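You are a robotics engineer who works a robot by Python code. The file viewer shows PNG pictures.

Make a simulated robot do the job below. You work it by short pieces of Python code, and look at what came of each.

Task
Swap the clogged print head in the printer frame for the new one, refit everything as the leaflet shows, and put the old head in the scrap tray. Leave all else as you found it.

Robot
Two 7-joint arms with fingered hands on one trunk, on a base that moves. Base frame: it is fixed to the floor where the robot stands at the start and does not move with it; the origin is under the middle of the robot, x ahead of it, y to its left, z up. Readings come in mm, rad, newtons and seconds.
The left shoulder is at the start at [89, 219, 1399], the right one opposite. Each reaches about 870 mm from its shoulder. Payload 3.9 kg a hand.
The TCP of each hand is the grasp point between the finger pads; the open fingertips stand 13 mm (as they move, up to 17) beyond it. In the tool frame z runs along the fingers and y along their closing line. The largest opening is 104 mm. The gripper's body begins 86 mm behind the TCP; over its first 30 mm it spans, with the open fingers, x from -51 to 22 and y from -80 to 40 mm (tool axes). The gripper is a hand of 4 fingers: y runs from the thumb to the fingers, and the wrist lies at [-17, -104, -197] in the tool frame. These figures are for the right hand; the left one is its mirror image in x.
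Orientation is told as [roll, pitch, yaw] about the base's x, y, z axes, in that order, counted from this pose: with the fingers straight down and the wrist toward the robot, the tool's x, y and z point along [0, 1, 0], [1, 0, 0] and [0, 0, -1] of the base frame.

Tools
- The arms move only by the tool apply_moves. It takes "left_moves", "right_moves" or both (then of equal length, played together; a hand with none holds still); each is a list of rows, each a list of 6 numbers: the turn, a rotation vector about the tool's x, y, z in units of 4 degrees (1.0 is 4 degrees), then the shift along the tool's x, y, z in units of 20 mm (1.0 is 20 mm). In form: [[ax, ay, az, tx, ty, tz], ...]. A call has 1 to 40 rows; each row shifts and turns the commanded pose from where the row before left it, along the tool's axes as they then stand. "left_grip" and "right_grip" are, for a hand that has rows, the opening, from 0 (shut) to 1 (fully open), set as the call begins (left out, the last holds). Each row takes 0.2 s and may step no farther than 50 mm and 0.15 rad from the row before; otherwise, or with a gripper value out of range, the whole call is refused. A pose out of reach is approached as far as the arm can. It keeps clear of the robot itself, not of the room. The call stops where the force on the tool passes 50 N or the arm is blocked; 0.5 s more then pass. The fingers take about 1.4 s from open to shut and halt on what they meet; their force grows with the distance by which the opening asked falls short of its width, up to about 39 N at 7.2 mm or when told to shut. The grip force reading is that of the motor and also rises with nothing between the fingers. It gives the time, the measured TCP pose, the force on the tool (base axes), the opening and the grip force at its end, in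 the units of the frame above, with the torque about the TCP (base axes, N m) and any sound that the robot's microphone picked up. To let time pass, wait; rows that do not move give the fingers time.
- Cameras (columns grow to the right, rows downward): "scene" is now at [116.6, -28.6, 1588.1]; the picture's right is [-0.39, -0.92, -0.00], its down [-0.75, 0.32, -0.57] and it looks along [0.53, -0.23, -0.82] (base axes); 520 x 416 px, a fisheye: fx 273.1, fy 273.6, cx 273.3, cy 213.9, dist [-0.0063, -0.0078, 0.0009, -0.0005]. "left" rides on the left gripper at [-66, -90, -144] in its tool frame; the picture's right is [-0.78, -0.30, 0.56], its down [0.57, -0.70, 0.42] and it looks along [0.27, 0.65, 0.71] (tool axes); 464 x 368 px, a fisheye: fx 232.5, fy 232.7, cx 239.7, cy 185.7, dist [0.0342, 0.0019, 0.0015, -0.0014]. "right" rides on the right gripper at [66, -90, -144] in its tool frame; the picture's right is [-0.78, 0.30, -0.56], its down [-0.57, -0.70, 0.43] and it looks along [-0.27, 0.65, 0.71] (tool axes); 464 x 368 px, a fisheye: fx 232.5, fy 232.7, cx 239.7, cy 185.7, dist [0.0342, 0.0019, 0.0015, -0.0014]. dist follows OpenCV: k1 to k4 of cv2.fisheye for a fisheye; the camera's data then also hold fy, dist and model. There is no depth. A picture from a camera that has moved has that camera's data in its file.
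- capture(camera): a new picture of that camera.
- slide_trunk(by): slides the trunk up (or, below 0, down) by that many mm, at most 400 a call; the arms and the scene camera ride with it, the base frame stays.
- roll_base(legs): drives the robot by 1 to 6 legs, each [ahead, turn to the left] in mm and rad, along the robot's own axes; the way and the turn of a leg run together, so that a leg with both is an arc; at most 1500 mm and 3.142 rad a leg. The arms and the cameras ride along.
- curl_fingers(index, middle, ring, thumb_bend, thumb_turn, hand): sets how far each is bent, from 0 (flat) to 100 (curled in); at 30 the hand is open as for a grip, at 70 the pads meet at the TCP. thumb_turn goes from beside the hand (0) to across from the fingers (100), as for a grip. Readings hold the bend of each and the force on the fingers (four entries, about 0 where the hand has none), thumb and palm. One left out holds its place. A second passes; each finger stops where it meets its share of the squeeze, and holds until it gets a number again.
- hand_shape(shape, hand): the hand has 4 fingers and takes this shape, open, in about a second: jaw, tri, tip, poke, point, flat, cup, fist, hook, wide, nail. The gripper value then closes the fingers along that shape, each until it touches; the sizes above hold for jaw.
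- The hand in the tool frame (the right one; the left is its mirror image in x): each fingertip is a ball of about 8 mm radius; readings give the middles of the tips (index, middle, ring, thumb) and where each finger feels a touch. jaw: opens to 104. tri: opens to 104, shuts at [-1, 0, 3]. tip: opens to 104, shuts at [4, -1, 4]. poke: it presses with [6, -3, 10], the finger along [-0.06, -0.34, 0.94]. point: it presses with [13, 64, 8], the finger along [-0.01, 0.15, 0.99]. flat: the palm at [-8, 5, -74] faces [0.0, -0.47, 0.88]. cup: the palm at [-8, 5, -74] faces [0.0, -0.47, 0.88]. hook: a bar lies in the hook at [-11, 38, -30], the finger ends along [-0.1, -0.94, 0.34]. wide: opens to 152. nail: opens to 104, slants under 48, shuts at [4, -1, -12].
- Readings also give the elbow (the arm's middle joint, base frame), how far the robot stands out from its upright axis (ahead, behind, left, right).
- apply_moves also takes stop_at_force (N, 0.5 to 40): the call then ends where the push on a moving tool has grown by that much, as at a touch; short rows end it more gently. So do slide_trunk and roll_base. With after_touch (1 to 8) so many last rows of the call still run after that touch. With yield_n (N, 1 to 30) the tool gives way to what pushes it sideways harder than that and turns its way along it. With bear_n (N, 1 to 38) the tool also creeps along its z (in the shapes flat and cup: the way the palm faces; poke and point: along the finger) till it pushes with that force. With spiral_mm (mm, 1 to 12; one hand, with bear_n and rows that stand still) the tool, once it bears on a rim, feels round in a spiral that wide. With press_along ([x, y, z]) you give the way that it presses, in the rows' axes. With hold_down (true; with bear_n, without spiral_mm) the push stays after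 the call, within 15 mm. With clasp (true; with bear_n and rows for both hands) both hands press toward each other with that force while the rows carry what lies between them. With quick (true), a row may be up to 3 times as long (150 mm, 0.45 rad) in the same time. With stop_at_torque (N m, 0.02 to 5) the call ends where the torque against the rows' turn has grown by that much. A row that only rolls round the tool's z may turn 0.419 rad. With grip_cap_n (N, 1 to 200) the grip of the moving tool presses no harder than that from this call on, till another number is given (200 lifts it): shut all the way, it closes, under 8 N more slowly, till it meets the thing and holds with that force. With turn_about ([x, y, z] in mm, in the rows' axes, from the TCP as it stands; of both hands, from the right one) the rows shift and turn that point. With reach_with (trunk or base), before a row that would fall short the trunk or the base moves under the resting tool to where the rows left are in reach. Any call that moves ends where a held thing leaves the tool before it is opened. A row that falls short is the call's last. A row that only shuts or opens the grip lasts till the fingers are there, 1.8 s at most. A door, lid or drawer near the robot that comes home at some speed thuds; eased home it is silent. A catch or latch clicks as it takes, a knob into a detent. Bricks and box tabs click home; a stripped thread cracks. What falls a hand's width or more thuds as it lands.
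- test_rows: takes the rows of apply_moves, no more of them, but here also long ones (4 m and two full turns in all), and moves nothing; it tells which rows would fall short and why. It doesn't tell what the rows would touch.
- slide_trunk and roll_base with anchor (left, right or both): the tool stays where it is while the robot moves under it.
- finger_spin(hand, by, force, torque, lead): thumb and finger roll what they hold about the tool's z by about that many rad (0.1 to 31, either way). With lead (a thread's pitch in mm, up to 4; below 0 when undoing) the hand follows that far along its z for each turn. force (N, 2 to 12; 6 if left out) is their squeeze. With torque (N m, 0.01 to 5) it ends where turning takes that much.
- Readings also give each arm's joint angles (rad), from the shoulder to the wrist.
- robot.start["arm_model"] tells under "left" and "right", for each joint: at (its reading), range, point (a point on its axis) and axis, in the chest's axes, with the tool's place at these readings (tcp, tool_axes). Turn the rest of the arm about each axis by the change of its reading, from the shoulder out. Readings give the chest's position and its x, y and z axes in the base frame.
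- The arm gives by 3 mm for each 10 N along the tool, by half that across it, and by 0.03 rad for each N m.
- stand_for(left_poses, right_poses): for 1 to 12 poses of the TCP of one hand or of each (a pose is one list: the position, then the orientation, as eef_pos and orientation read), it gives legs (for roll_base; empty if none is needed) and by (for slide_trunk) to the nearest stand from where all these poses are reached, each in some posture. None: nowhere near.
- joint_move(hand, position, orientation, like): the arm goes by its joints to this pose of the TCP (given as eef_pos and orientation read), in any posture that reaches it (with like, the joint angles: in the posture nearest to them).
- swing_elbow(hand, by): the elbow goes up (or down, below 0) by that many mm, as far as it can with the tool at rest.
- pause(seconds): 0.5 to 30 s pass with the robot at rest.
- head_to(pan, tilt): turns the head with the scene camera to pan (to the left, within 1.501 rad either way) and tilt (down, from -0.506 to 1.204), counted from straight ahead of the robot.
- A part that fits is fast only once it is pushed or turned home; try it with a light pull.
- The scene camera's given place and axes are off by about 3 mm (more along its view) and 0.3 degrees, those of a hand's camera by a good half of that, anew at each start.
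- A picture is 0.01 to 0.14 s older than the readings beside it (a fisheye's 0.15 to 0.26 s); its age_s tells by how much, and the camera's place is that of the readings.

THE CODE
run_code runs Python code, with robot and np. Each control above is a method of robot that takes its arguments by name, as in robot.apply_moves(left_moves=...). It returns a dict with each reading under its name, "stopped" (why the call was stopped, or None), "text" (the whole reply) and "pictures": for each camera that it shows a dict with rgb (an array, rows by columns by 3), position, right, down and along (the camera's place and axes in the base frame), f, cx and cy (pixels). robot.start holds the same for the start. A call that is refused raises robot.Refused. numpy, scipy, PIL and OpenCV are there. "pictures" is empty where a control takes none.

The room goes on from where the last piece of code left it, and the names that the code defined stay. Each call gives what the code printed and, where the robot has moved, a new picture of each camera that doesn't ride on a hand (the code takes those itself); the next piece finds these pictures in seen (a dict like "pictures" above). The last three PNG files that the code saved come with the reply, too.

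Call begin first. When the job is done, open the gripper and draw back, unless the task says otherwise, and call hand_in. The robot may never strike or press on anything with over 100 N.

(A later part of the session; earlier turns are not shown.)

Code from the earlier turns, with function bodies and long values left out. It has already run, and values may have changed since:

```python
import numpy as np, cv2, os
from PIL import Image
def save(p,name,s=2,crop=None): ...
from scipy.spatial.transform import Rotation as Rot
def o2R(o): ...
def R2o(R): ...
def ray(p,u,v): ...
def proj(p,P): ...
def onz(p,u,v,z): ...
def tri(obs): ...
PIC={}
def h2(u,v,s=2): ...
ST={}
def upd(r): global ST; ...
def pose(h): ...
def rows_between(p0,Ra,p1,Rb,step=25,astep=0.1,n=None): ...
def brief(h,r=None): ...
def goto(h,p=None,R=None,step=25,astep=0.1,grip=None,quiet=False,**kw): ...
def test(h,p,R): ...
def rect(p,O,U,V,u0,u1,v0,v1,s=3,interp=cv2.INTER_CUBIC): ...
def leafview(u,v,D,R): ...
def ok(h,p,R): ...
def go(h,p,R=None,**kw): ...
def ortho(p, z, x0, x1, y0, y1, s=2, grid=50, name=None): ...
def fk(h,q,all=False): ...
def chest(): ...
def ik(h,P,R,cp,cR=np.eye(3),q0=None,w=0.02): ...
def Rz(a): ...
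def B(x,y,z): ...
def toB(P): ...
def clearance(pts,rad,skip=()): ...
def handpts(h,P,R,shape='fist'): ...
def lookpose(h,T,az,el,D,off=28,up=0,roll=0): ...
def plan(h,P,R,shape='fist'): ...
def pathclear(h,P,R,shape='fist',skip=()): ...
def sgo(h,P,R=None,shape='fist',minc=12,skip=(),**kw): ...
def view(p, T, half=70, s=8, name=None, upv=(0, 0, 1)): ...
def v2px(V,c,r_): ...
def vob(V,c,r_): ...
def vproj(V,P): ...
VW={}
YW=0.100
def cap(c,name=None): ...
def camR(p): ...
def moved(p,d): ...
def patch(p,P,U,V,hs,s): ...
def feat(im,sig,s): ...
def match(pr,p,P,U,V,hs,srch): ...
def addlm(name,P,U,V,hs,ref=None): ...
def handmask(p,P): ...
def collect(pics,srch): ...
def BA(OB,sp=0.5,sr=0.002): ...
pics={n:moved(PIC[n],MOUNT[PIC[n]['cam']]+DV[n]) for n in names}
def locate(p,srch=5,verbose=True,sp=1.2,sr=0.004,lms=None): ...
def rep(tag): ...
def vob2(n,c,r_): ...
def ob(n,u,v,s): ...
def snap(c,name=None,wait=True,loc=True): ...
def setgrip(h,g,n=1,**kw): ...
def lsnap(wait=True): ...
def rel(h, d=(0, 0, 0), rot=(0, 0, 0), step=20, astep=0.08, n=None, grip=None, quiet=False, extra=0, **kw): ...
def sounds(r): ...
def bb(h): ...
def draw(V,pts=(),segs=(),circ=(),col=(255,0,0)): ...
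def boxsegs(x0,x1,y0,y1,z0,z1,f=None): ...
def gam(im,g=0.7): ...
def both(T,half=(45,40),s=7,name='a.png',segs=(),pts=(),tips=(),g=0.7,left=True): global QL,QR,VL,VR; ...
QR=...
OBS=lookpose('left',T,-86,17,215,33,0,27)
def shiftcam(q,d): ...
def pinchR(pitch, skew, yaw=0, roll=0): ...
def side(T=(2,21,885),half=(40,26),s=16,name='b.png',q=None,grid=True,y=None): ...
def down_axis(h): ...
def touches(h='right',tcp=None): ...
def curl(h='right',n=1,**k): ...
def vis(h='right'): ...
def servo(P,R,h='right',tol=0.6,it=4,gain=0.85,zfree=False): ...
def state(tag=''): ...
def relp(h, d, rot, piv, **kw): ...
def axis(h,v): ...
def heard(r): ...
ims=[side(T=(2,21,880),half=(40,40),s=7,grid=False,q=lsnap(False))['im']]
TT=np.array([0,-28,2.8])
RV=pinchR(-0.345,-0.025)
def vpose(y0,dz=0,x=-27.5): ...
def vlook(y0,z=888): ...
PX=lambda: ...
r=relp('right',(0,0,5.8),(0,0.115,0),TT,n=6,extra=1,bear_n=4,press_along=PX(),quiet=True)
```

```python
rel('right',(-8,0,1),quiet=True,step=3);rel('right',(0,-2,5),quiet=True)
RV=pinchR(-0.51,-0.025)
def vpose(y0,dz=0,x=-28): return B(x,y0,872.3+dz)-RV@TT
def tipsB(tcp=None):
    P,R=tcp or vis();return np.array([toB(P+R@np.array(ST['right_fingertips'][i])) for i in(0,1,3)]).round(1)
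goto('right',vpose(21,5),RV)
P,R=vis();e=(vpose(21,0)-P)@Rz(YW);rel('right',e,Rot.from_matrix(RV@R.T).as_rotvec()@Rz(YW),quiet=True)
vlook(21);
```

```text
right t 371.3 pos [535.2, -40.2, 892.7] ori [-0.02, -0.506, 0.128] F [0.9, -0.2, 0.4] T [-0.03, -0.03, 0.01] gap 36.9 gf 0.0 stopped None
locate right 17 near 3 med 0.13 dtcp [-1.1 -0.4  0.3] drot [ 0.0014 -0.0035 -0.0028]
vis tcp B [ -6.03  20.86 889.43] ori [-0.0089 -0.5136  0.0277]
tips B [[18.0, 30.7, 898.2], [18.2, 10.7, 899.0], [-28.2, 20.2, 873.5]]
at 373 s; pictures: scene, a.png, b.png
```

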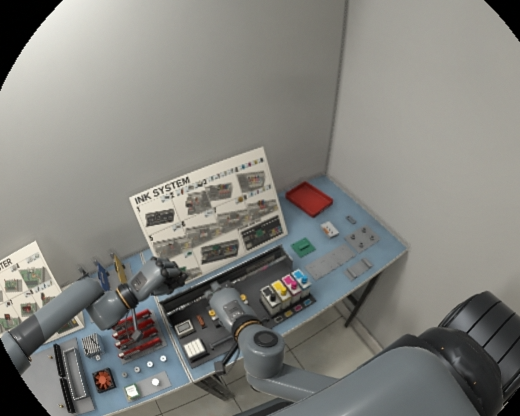

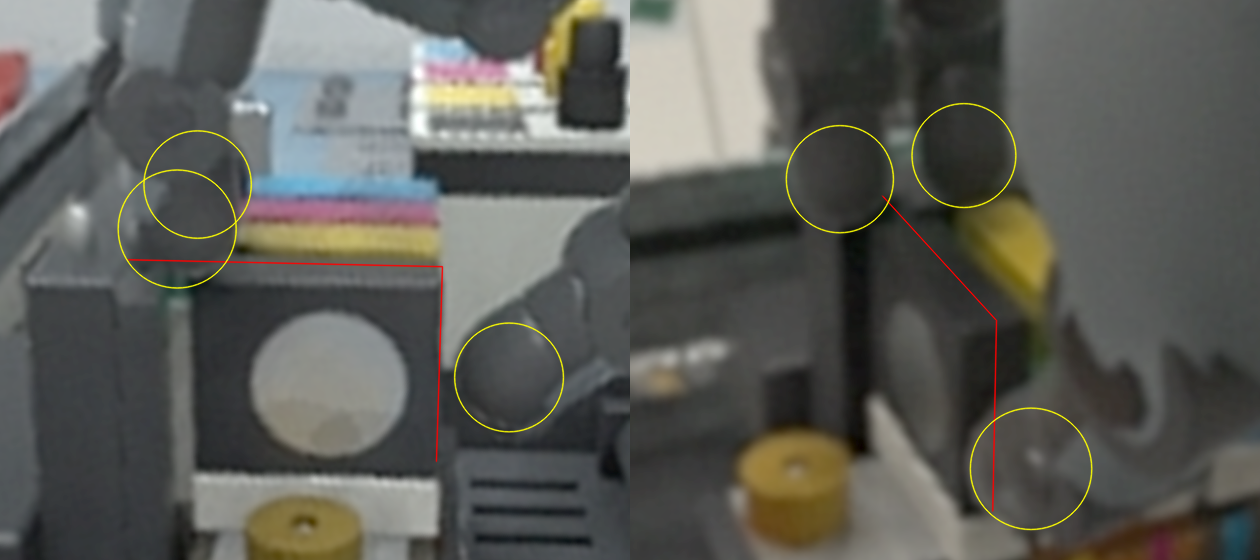

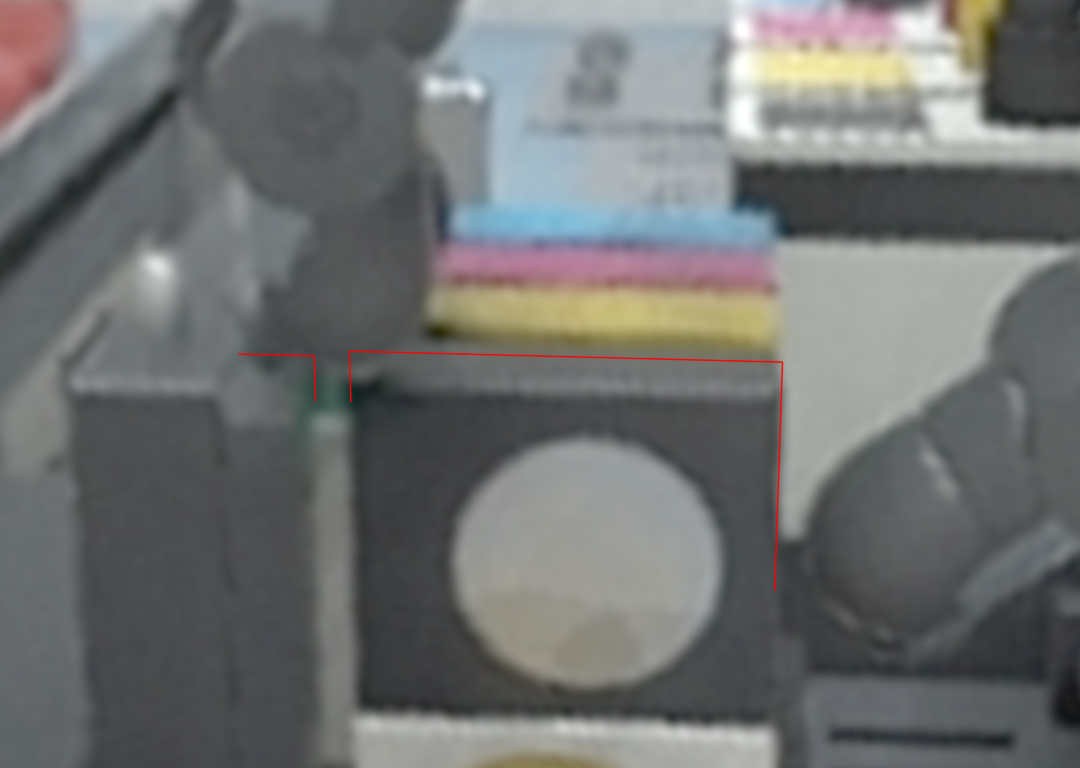

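```python
r=rel('right',(6,0.3,0),n=4,extra=2,quiet=True);bb('right');print(touches(),heard(r),tipsB().tolist())
r=relp('right',(0.5,0,6.5),(0,0.115,0),TT,n=6,extra=2,quiet=True);bb('right');print(touches(),heard(r))
vlook(21);
```

```text
right B [ -0.3  20.9 889.2] ori [-0.01  -0.51   0.031] F [-2.4 -0.2  0.6] T [ 0.    0.02 -0.02] gap 37.3 gf 0.1 ff [0.0, 0.0, 0.0, 0.0, 1.6, 0.1] stop: None
[None, None, None, [-15.4, 20.7, 872.7]] [] [[24.5, 30.1, 897.8], [24.7, 10.1, 898.6], [-22.7, 19.9, 871.8]]
right B [  2.5  22.  892.3] ori [-0.006 -0.395  0.032] F [-3.8 -0.3 -0.8] T [ 0.01  0.04 -0.02] gap 36.3 gf 0.1 ff [0.0, 0.0, 0.1, 0.0, 3.4, 0.0] stop: None
[None, None, None, [-15.7, 21.9, 878.3]] []
locate right 22 near 4 med 0.18 dtcp [-1.2  0.1 -1.8] drot [ 0.002  -0.0003 -0.0034]
vis tcp B [  1.27  22.2  890.41] ori [-0.0039 -0.3955  0.0278]
tips B [[26.2, 32.1, 896.3], [26.5, 12.1, 897.1], [-23.7, 21.7, 876.0]]
at 377 s; pictures: scene, a.png, b.png
```

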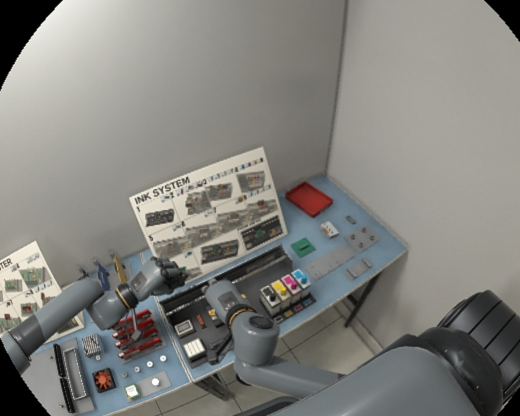

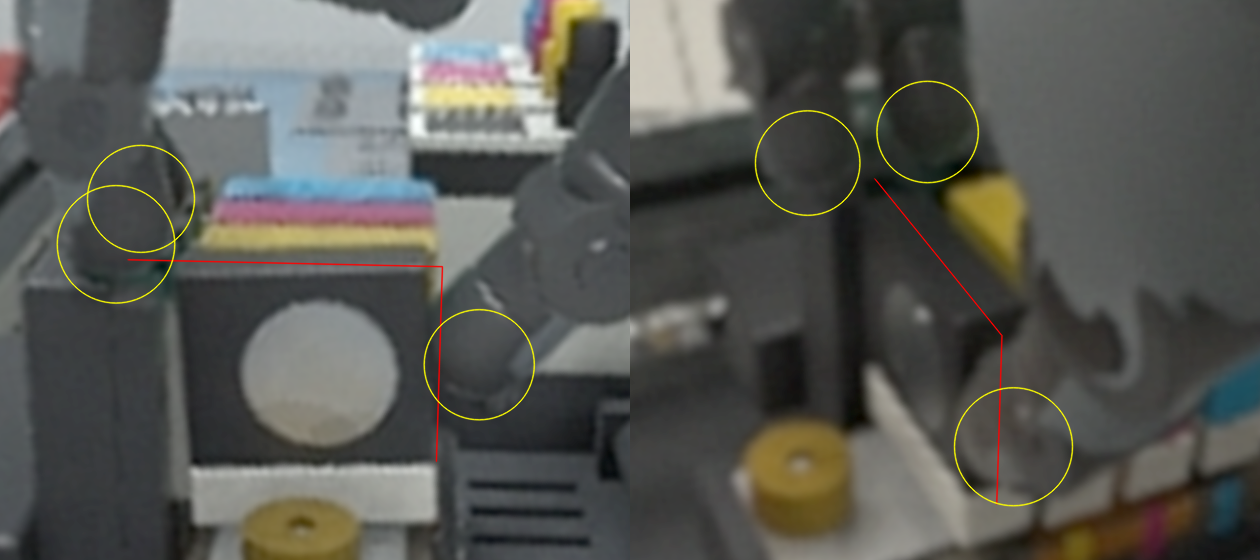

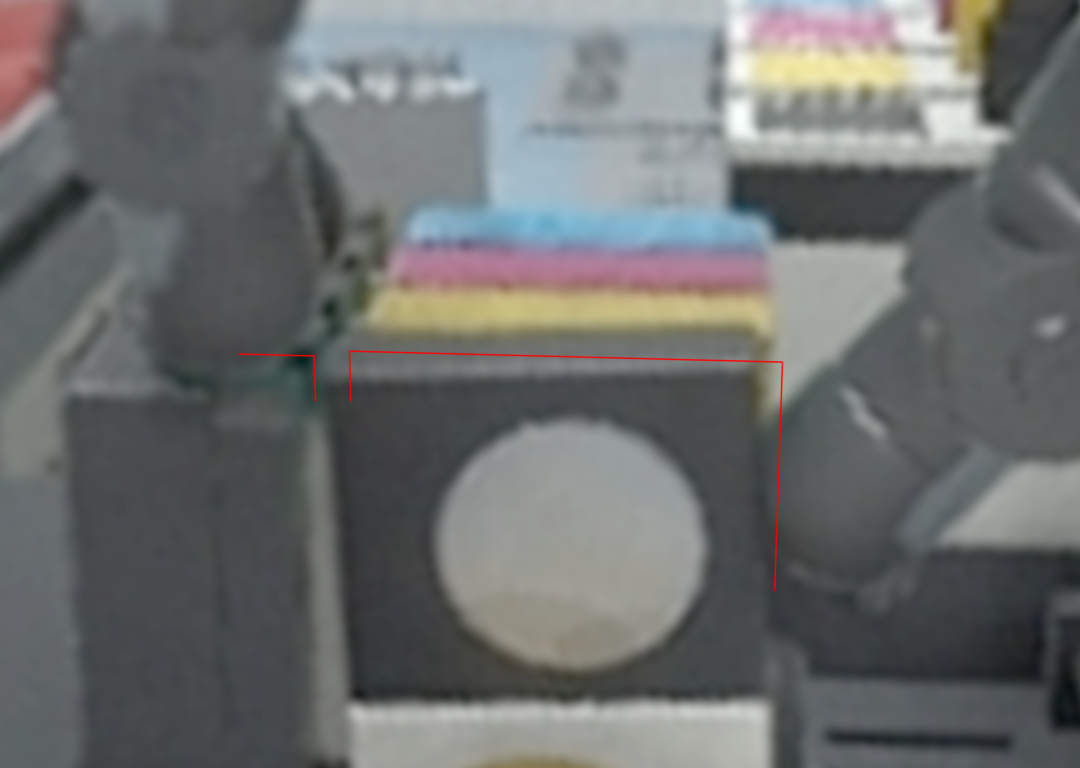

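```python
r=relp('right',(0,-1,4),(0,0.07,0),TT,n=4,extra=2,quiet=True);bb('right');print(touches(),heard(r))
vlook(21);
```

```text
right B [  2.2  19.8 894.4] ori [-0.002 -0.318  0.034] F [-3.9  0.5 -0.1] T [ 0.02  0.01 -0.01] gap 37.1 gf 0.0 ff [0.1, 0.0, 0.1, 0.0, 3.1, 0.1] stop: None
[None, None, None, [-15.2, 19.1, 883.9]] []
locate right 29 near 3 med 0.17 dtcp [-0.8 -0.5 -1.2] drot [-0.0006  0.0016 -0.003 ]
vis tcp B [  1.64  19.41 893.36] ori [-0.0024 -0.3174  0.0311]
tips B [[26.9, 29.4, 897.3], [27.4, 9.4, 898.0], [-22.0, 18.6, 882.7]]
at 379 s; pictures: scene, a.png, b.png
```

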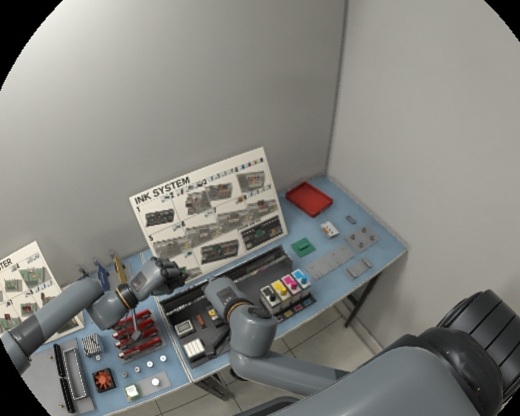

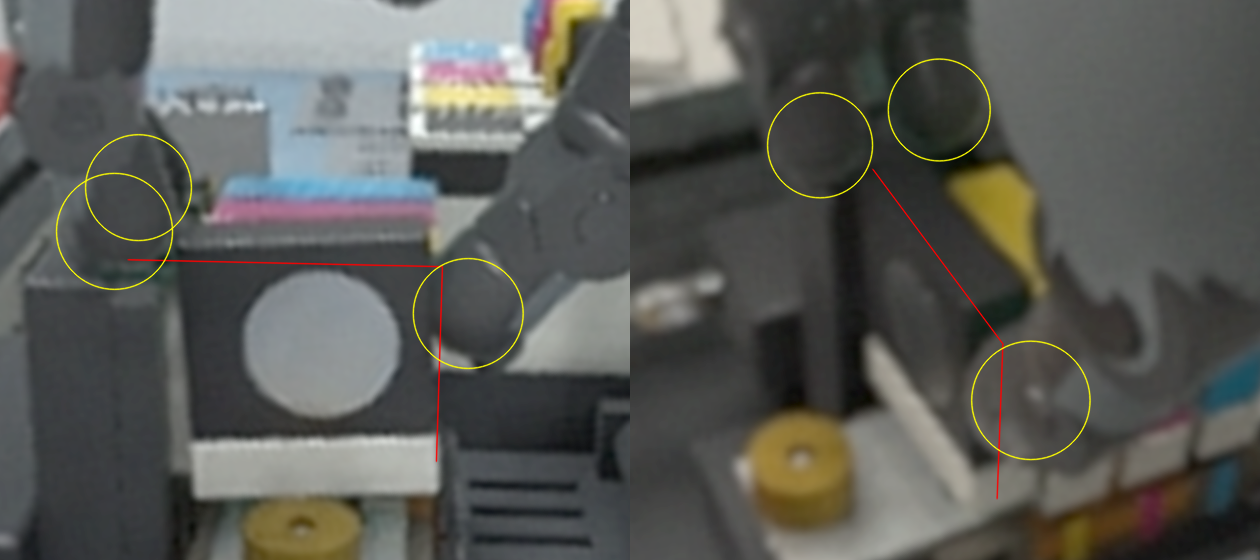

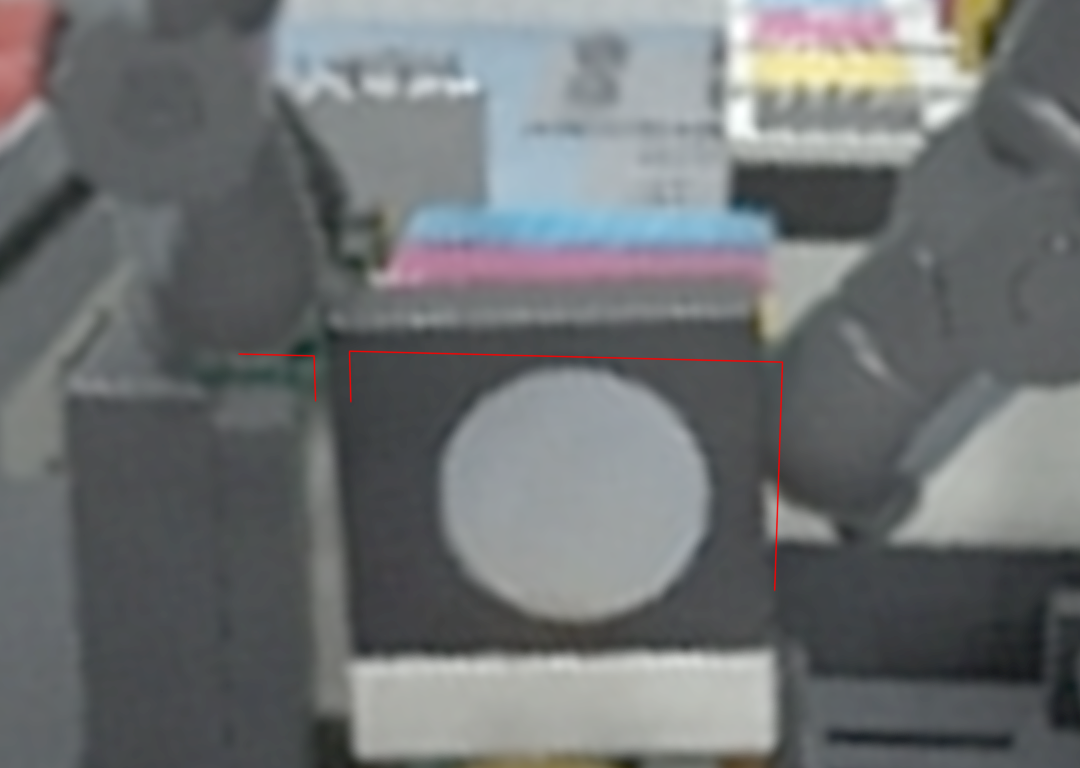

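```python
r=relp('right',(0,0.8,0),(0,0.01,0.012),TT,n=1,extra=1,quiet=True);print(tipsB().tolist())
r=setgrip('right',0,3,grip_cap_n=12);state();print(ST['right_fingertips'])
vlook(21);
```

```text
[[26.9, 30.5, 899.1], [27.6, 10.5, 899.7], [-23.2, 18.9, 884.1]]
right B [  2.   22.  894.7] ori [-0.004 -0.315  0.045] F [-0.4 -0.1  2.9] T [-0.01 -0.09  0.03] gap 25.0 gf 5.5 ff [3.9, 3.4, 0.0, 0.0, 5.1, 0.0] stop: None
      touch [[20.0, 27.8, 890.2], [21.2, 16.1, 890.9], None, [-16.5, 20.2, 883.9]] tips [8.0, 17.4, 4.3] [-0.4, -27.2, 2.8] [63.0, 62.0, 98.0, 60.0, 100.0]
[[8.0, 17.4, 4.3], [-10.6, 19.1, 3.7], [-29.9, -5.6, -58.0], [-0.4, -27.2, 2.8]]
locate right 30 near 4 med 0.14 dtcp [-1.2 -0.9 -0.1] drot [-0.0006 -0.0006 -0.0034]
vis tcp B [  0.71  21.22 894.64] ori [-0.0048 -0.3155  0.0419]
tips B [[18.2, 29.9, 895.9], [20.4, 11.4, 897.1], [-24.2, 19.8, 883.5]]
at 382 s; pictures: scene, a.png, b.png
```

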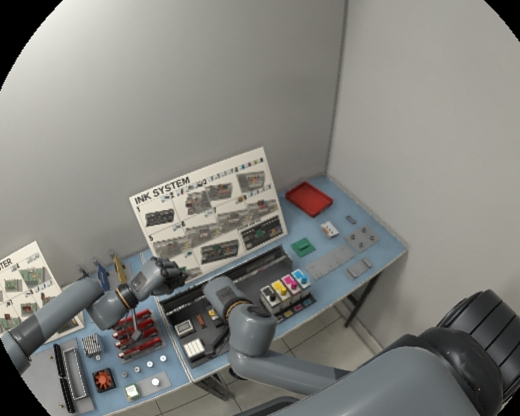

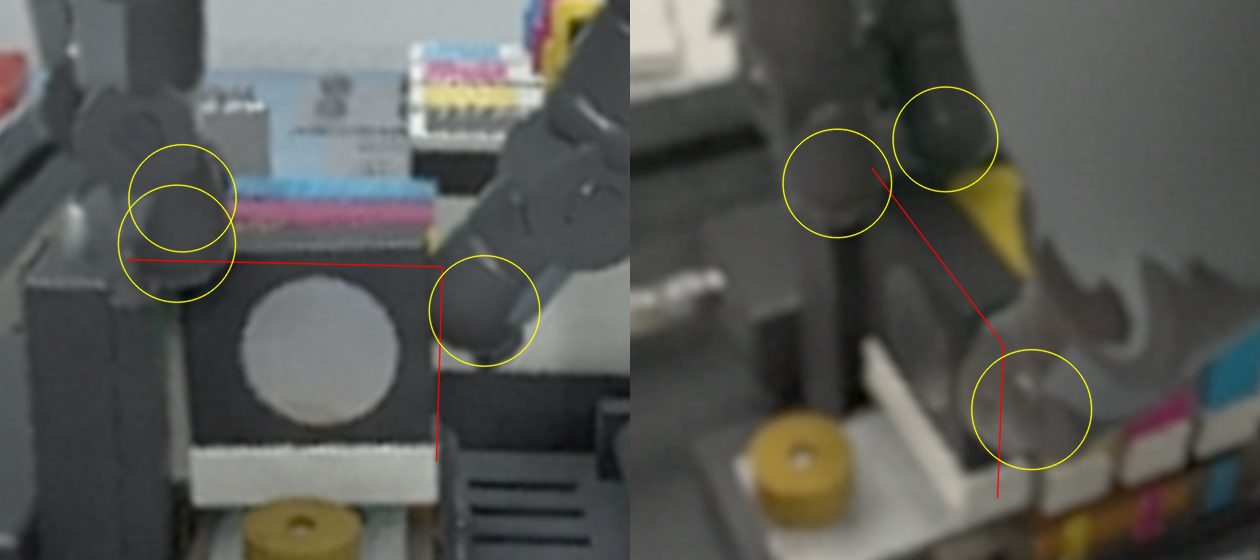

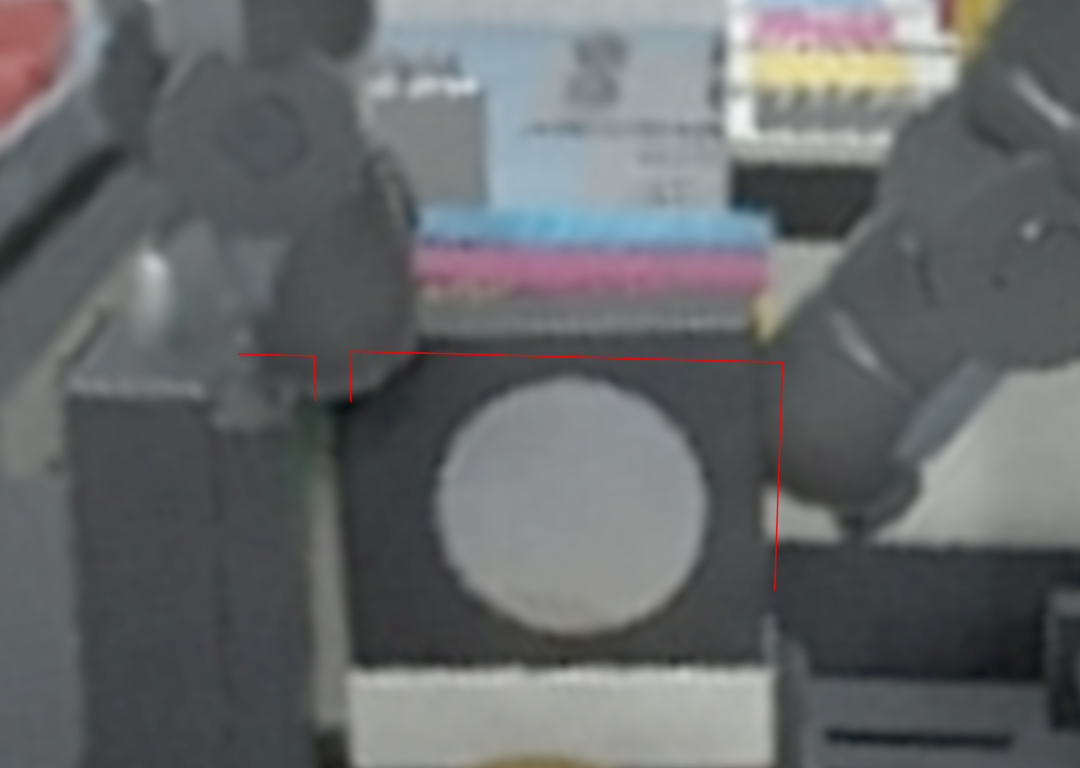

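```python
ims=[]
for i in range(3):
    r=rel('right',(-0.4,0,2.5),n=2,extra=1,quiet=True);state();print(heard(r))
    ims.append(side(T=(2,21,890),half=(40,35),s=7,grid=False,q=lsnap(False))['im'])
upd(robot.pause(seconds=6));state();ims.append(side(T=(2,21,890),half=(40,35),s=7,grid=False,q=lsnap(False))['im'])
Image.fromarray(np.vstack([np.hstack(ims[:2]),np.hstack(ims[2:])])).save('b.png')
```

```text
right B [  2.1  21.  895.6] ori [-0.004 -0.311  0.042] F [-2.9 -0.8  0.2] T [ 0.01  0.01 -0.07] gap 18.5 gf 12.2 ff [7.2, 1.2, 0.1, 0.1, 10.2, 0.1] stop: None
      touch [[21.3, 26.6, 889.2], [11.9, 14.0, 890.1], None, [-14.0, 20.0, 887.1]] tips [8.7, 14.3, 3.5] [0.1, -21.2, 2.8] [64.0, 70.0, 100.0, 60.0, 100.0]
[]
right B [  1.4  20.9 897.4] ori [-0.008 -0.308  0.043] F [-2.4 -1.  -2.9] T [-0.04 -0.03 -0.09] gap 16.1 gf 12.4 ff [8.7, 3.1, 0.0, 0.0, 10.1, 0.0] stop: None
      touch [[20.3, 27.1, 890.3], [11.8, 15.4, 892.7], None, [-14.4, 20.8, 888.2]] tips [7.9, 15.1, 4.9] [-0.3, -20.8, 3.5] [63.0, 69.0, 100.0, 60.0, 100.0]
[]
right B [  0.8  19.1 901.7] ori [-0.004 -0.304  0.043] F [-3.7 -1.  -2.5] T [-0.03  0.06  0.  ] gap 16.0 gf 12.4 ff [9.6, 2.5, 0.0, 0.1, 12.1, 0.1] stop: None
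      touch [[20.7, 25.1, 894.5], [11.7, 13.7, 897.0], None, [-15.1, 17.6, 893.5]] tips [7.9, 15.1, 4.9] [-1.3, -20.0, 2.6] [63.0, 69.0, 100.0, 60.0, 100.0]
[]
right B [  0.8  19.3 901.9] ori [-0.002 -0.304  0.043] F [-3.7 -1.4 -1.4] T [-0.02  0.08 -0.03] gap 16.5 gf 11.6 ff [9.4, 0.6, 0.0, 0.1, 12.3, 0.0] stop: None
      touch [[20.9, 25.4, 894.7], [14.5, 14.3, 896.9], None, [-15.4, 18.0, 892.9]] tips [7.9, 15.1, 4.9] [-0.8, -20.4, 2.9] [63.0, 66.0, 100.0, 60.0, 100.0]
at 393 s; pictures: scene, b.png
```

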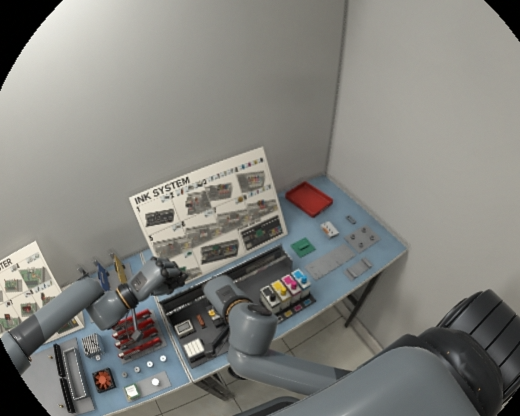

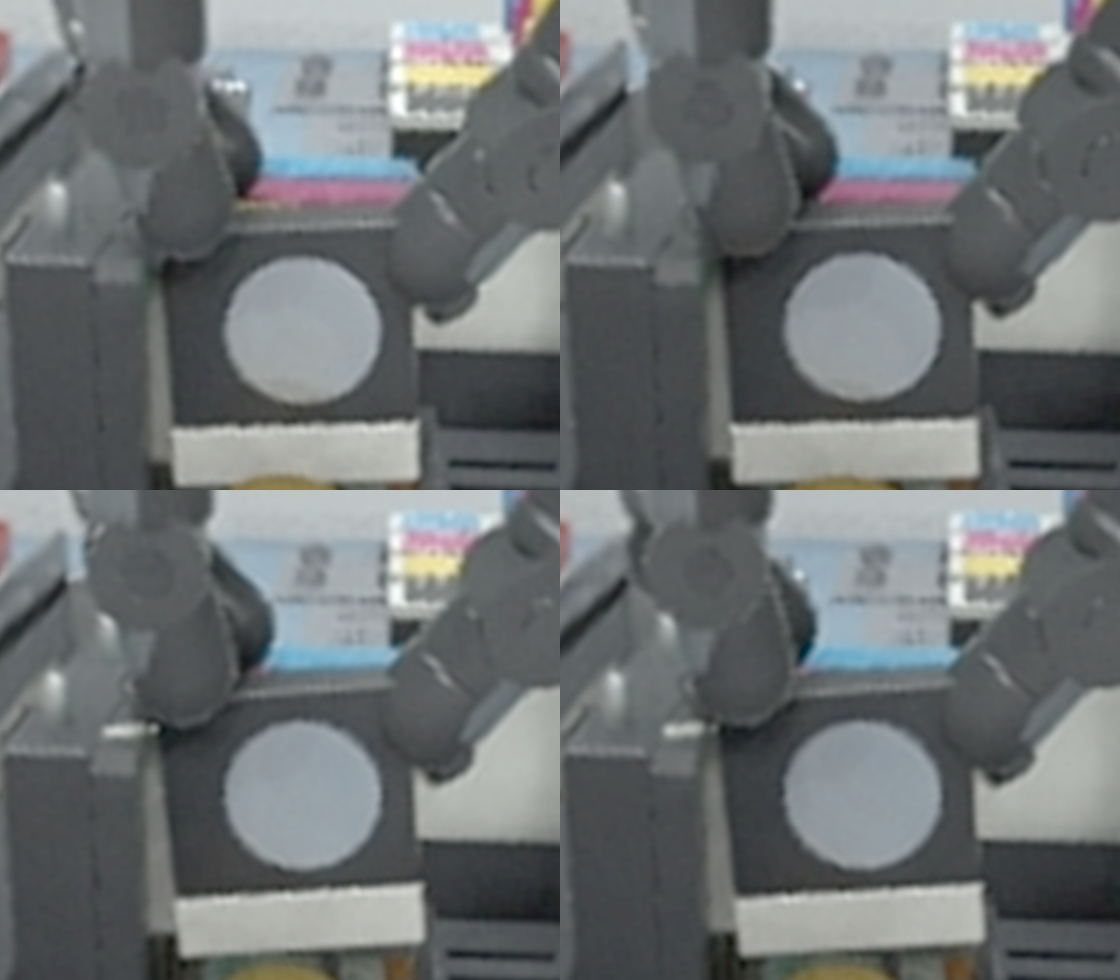

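```python
both(B(0,21,893),half=(38,34),s=10,tips=(0,1,3),g=0.5);print(ST['right_fingertips'])
s=snap('scene',loc=False,wait=False) if False else cap('scene');V=view(s,B(0,15,893),60,8);Image.fromarray(gam(V['im'],0.6)).save('b.png')
```

```text
locate right 28 near 2 med 0.16 dtcp [-0.8 -1.2 -0.7] drot [-0.0005  0.0007 -0.0049]
vis tcp B [ -0.09  18.2  901.18] ori [-0.0024 -0.3032  0.0383]
tips B [[15.5, 26.7, 901.0], [12.6, 7.8, 902.0], [-18.7, 16.7, 892.3]]
[[7.9, 15.1, 4.9], [-10.9, 12.0, 2.9], [-30.4, -3.4, -63.7], [-0.8, -20.4, 2.9]]
at 394 s; pictures: scene, a.png, b.png
```

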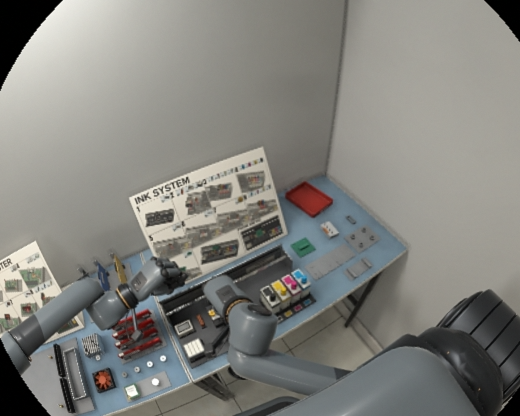

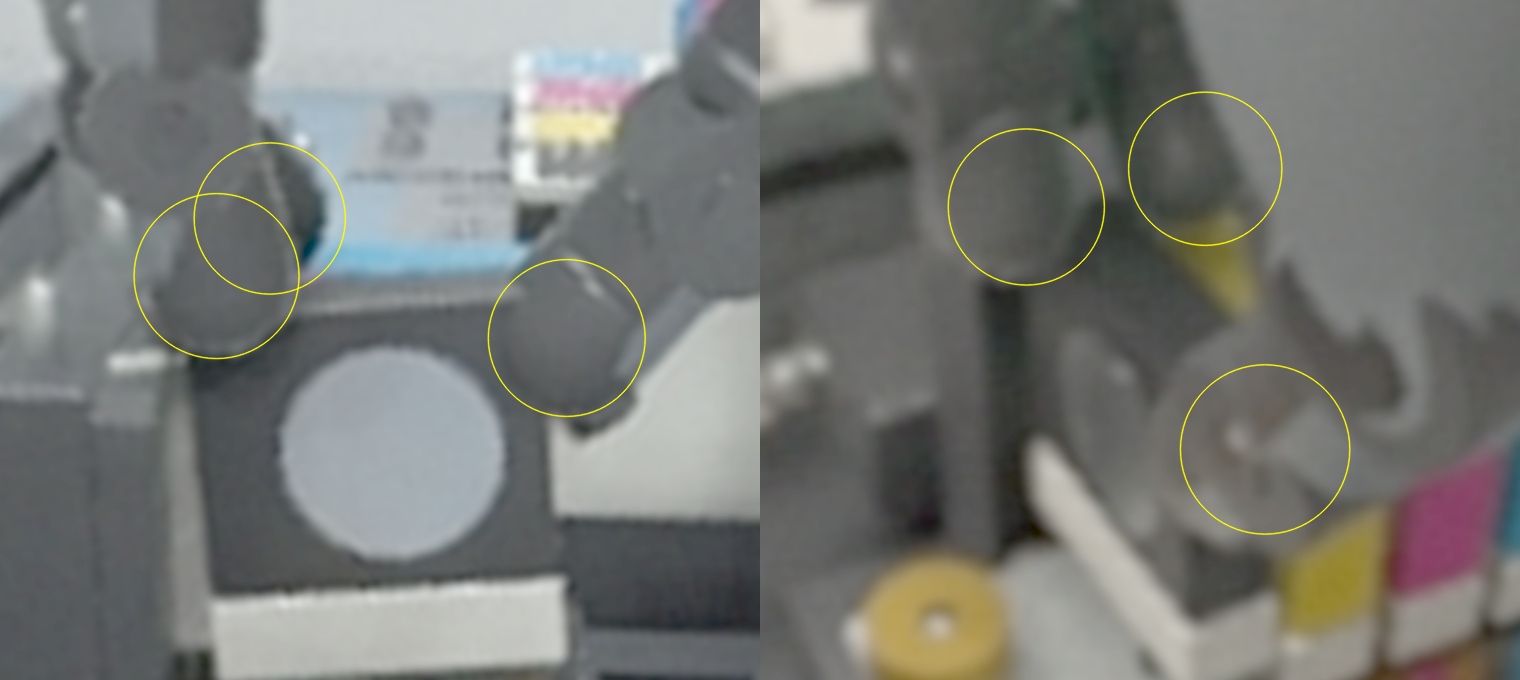

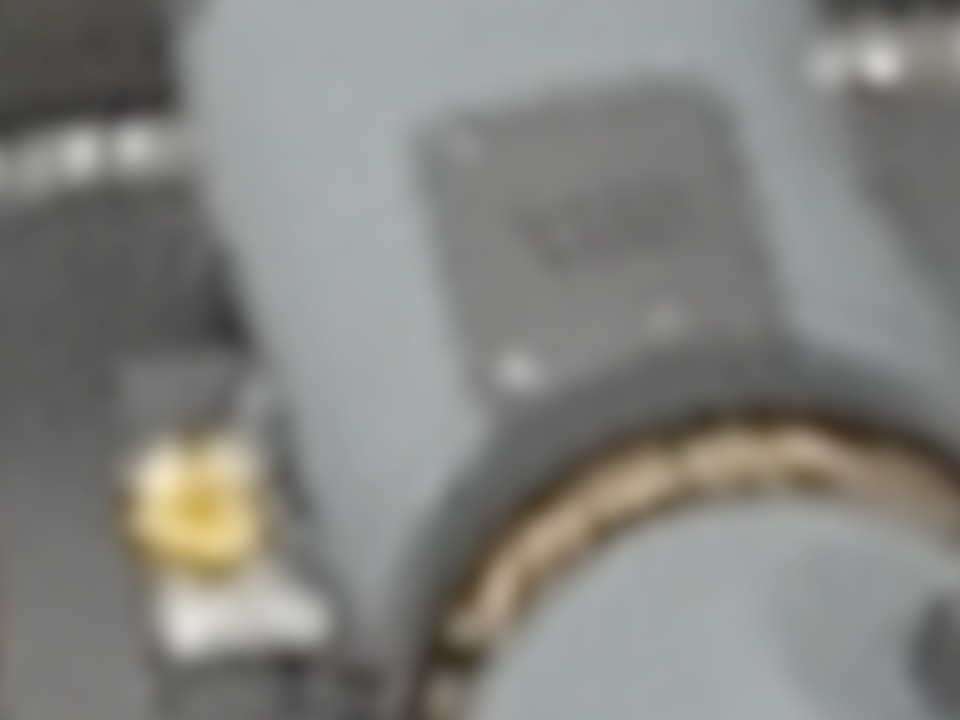

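```python
VS=view(lsnap(False),B(0,21,893),(45,40),10);PIC['g0']=VS['p']
print(ST['left_joint angles'])
O2=lookpose('left',B(0,15,885),-38,25,235,33,0,15);plan('left',*O2)
Pm=O2[0]*0.5+OBS[0]*0.5+[0,25,25];Rm=OBS[1]@Rot.from_rotvec(Rot.from_matrix(OBS[1].T@O2[1]).as_rotvec()/2).as_matrix()
print(test('left',Pm,Rm));print(test('left',*O2))
```

```text
[0.78, 0.953, -1.246, 1.487, -2.88, -0.618, -2.407]
[535.  76. 928.] [-0.1  -0.7  -0.24] ('other', 48) ik 1.1 [-0.48  0.5  -0.32  2.15 -2.86  0.18 -3.  ] mg 0.0 5 elb [  55.  346. 1053.]
every row is in reach
left fingertips at the last pose, as now bent (base frame): [[548.0, 95.0, 992.0], [560.0, 110.0, 991.0], [569.0, 127.0, 993.0], [569.0, 57.0, 982.0]]
left hand would fall short: row 7 (row 7: joint 5, 7 at its end (1 is at the shoulder); short by 10.0 mm and 0.087 rad; another posture of the arm reaches the last pose; with reach_with the robot looks for a place from which the rows are in reach)
left fingertips at the last pose, as now bent (base frame): [[496.0, 82.0, 967.0], [500.0, 101.0, 965.0], [500.0, 121.0, 967.0], [530.0, 57.0, 954.0]]
at 394 s; pictures: scene
```

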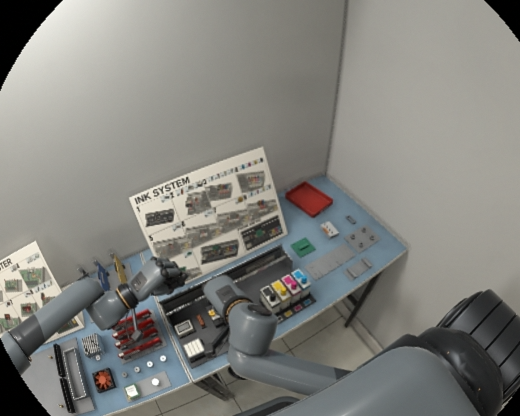

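```python
O2=lookpose('left',B(0,15,885),-50,20,225,33,0,15);plan('left',*O2)
sgo('left',*O2,minc=10);q=snap('left','g1');state()
V=view(q,B(0,21,890),(45,40),12);V['im']=gam(V['im'],0.5);VW['g1']=V
P,R=QR['tcp'];draw(V,circ=[(P+R@np.array(ST['right_fingertips'][i]),7) for i in(0,1,3)],col=(255,255,0))
draw(V,[B(34.2,20,898.4),B(34.4,-20,898.6),B(0,45,862.3)],boxsegs(-18,18,-26.3,-15.7,890.5,890.5)+boxsegs(-14,14,-52,52,850.3,850.3))
Image.fromarray(V['im']).save('a.png')
```

```text
[566.  70. 918.] [-0.14 -0.78 -0.42] ('other', 34) ik 0.0 [-0.23  0.72 -0.45  1.97 -2.74 -0.02 -2.92] mg 0.08 7 elb [ 130.  404. 1068.]
left t 395.6 pos [566.6, 69.6, 918.2] ori [-0.136, -0.78, -0.423] F [-0.1, -0.2, -0.4] T [0.01, 0.03, 0.01] gap 0.1 gf 0.1 stopped None
locate left 30 near 2 med 0.11 dtcp [-0.6  0.2  0.5] drot [0.0016 0.0018 0.0003]
right B [  1.2  20.9 902.2] ori [-0.005 -0.308  0.044] F [-4.8 -0.4 -0.2] T [-0.02  0.03  0.01] gap 16.5 gf 12.1 ff [9.3, 0.7, 0.0, 0.0, 12.5, 0.1] stop: None
      touch [[20.5, 26.1, 894.9], [15.1, 15.5, 896.7], None, [-14.4, 20.0, 894.7]] tips [7.9, 15.1, 4.9] [0.2, -20.8, 3.4] [64.0, 66.0, 100.0, 60.0, 100.0]
at 397 s; pictures: scene, a.png
```

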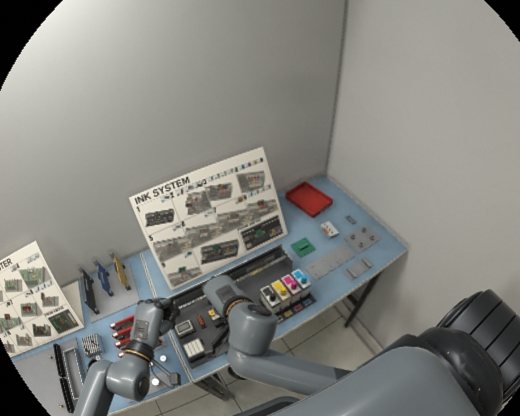

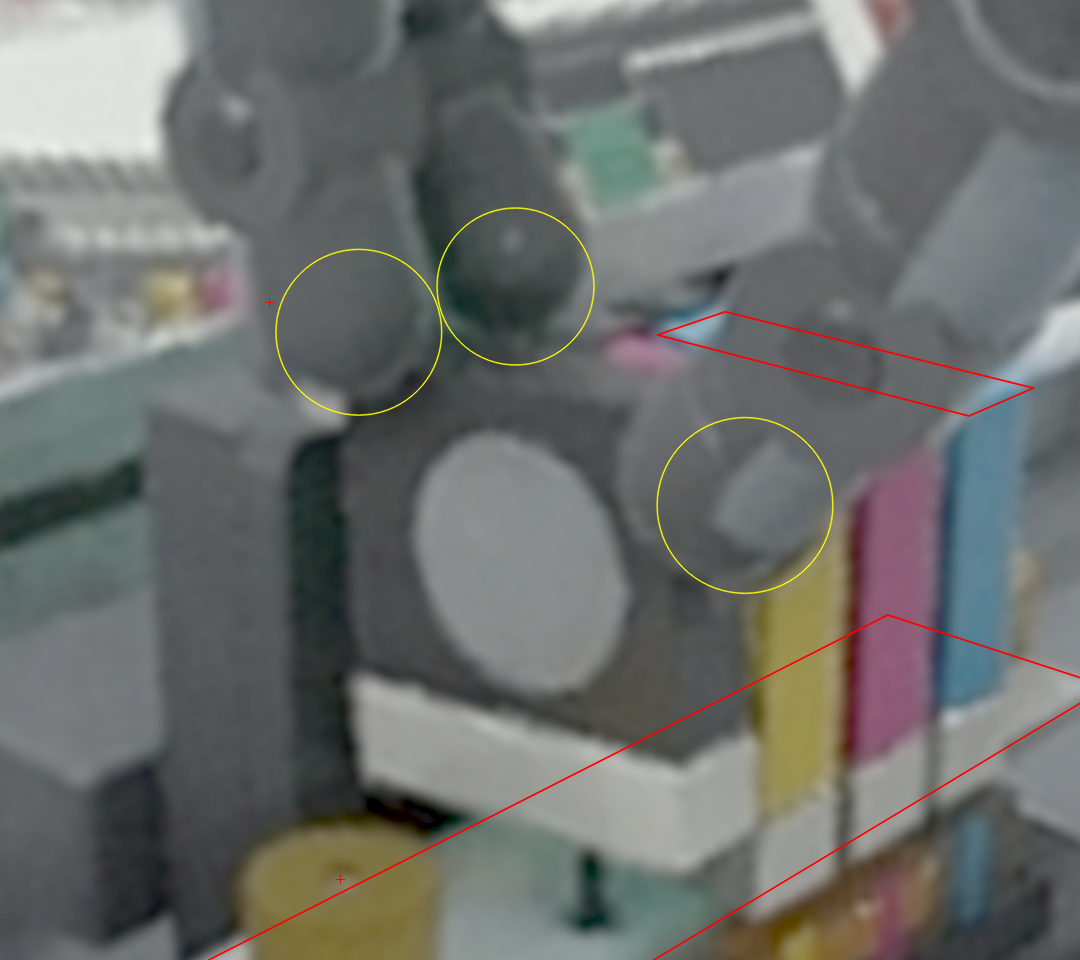

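```python
OQ=pics['g1']
r=rel('right',(-0.5,1,-3.5),n=3,extra=1,quiet=True);state();print(heard(r))
V=view(lsnap(False),B(0,21,880),(45,40),7);im1=gam(V['im'],0.6)
r=setgrip('right',0.36,3);state();print(heard(r))
V=view(lsnap(False),B(0,21,880),(45,40),7);im2=gam(V['im'],0.6)
Image.fromarray(np.hstack([im1,im2])).save('a.png')
```

```text
right B [  0.6  21.5 899.1] ori [-0.005 -0.31   0.043] F [-5.1 -1.1  1.5] T [-0.02  0.01 -0.07] gap 17.1 gf 12.2 ff [9.0, 1.2, 0.0, 0.1, 12.6, 0.1] stop: None
      touch [[20.0, 26.7, 892.2], [14.6, 16.1, 893.7], None, [-16.0, 21.1, 889.9]] tips [7.9, 15.1, 4.9] [0.2, -20.8, 3.4] [64.0, 66.0, 100.0, 60.0, 100.0]
[]
right B [  0.2  21.3 899.4] ori [-0.005 -0.307  0.043] F [ 0.3 -0.  -0.1] T [-0.01 -0.03  0.04] gap 38.0 gf 0.0 ff [0.0, 0.0, 0.0, 0.0, 0.0, 0.0] stop: None
      touch [[19.6, 26.5, 892.5], [14.3, 16.0, 893.9], None, [-16.4, 20.9, 890.3]] tips [8.5, 27.0, 3.5] [-0.1, -28.2, 2.6] [55.0, 56.0, 95.0, 55.0, 100.0]
[]
at 401 s; pictures: scene, a.png
```

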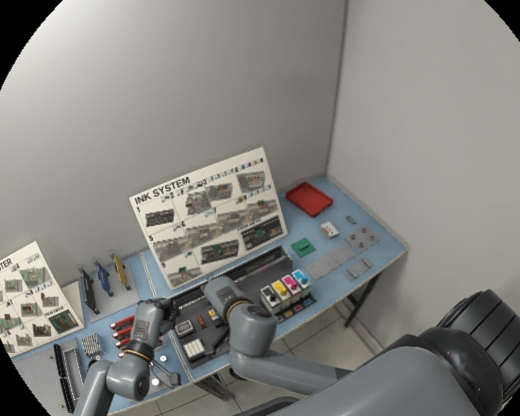

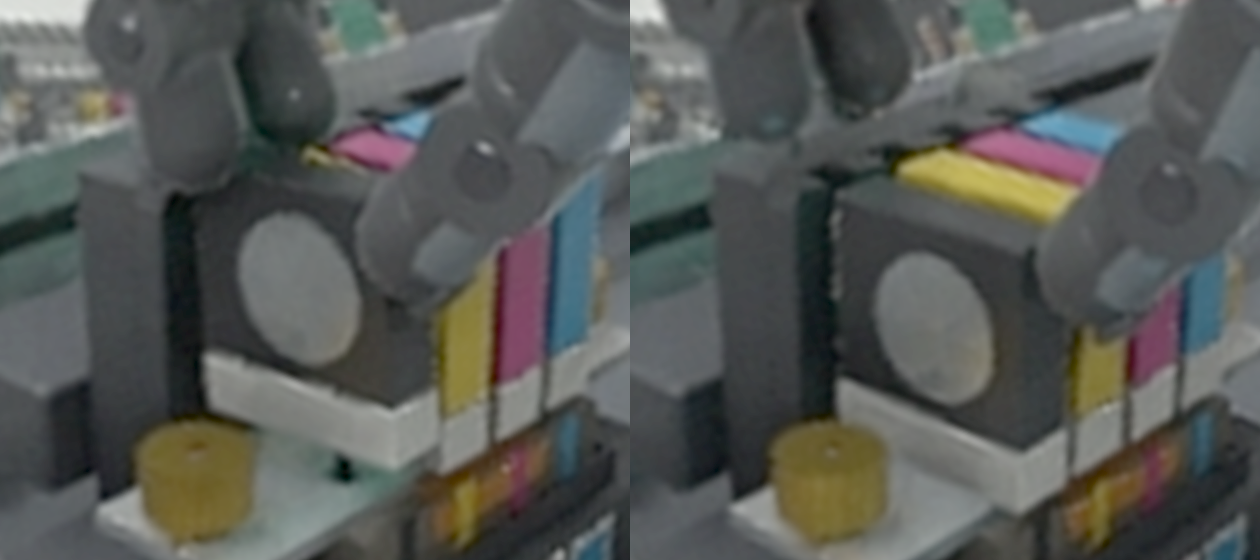

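```python
rel('right',(-3,-10,45),step=10,quiet=True);setgrip('right',0.22,3)
ims=[];CAL=[]
for yw in(0.70,1.571,2.27):
    R=o2R([0,0,YW+yw]);go('right',B(0,0,945),R);print(ST['right_joint angles'],ST['right_elbow'])
    P,Rv=vis();q=snap('left',wait=False);tp=np.array(ST['right_fingertips']);print(toB(P).round(1),tp[[0,1,3]].tolist())
    V=view(q,P+[0,0,10],(36,32),9);V['im']=gam(V['im'],0.55)
    draw(V,circ=[(P+Rv@tp[i],7) for i in(0,1,3)],col=(255,255,0));ims.append(V['im']);CAL.append((V,P,Rv,tp))
V=view(locate(cap('right')),P+[0,0,0],(36,32),9);V['im']=gam(V['im'],0.55);draw(V,circ=[(P+Rv@tp[i],7) for i in(0,1,3)],col=(255,255,0));ims.append(V['im'])
Image.fromarray(np.vstack([np.hstack(ims[:2]),np.hstack(ims[2:])])).save('a.png')
```

```text
right t 406.2 pos [545.1, -62.7, 945.1] ori [-0.001, 0.002, 0.799] F [-0.3, 0.1, 0.6] T [0.0, 0.0, 0.02] gap 22.7 gf 0.0 stopped None
[0.141, 0.651, -0.677, 2.272, 0.499, -1.239, 0.187] [234.5, -379.9, 1058.2]
locate left 36 near 2 med 0.11 dtcp [-0.7 -0.7 -0.3] drot [ 0.0016  0.0025 -0.0005]
[  0.4   0.8 944.7] [[7.5, 18.4, 3.7], [-10.9, 18.8, 3.6], [-0.1, -20.5, 3.3]]
right t 408.9 pos [542.9, -64.3, 945.5] ori [-0.002, -0.004, 1.675] F [0.6, 0.2, 1.0] T [-0.02, -0.02, -0.03] gap 22.7 gf 0.0 stopped None
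[0.424, 0.777, -0.654, 2.073, 1.326, -1.302, -0.724] [311.9, -402.0, 1108.0]
locate left 32 near 2 med 0.1 dtcp [-0.7 -0.6 -0.2] drot [ 0.0018  0.0032 -0.0008]
[ -3.    0.4 945.6] [[7.5, 18.4, 3.7], [-10.9, 18.8, 3.6], [-0.1, -20.5, 3.3]]
right t 411.2 pos [545.0, -64.8, 944.0] ori [-0.003, -0.001, 2.374] F [0.3, 0.0, -0.6] T [-0.01, 0.01, 0.01] gap 22.7 gf 0.1 stopped None
[0.67, 0.672, -0.757, 1.812, 1.602, -1.632, -1.333] [373.5, -362.8, 1126.5]
locate left 36 near 1 med 0.1 dtcp [-0.7 -0.7 -0.1] drot [ 0.0025  0.0034 -0.0005]
[ -1.3  -1.1 944.8] [[7.5, 18.4, 3.7], [-10.9, 18.8, 3.6], [-0.1, -20.5, 3.3]]
locate right 3 near 1 med 0.11 dtcp [-1.8 -0.3  1.2] drot [0.0019 0.0009 0.0008]
at 412 s; pictures: scene, a.png
```

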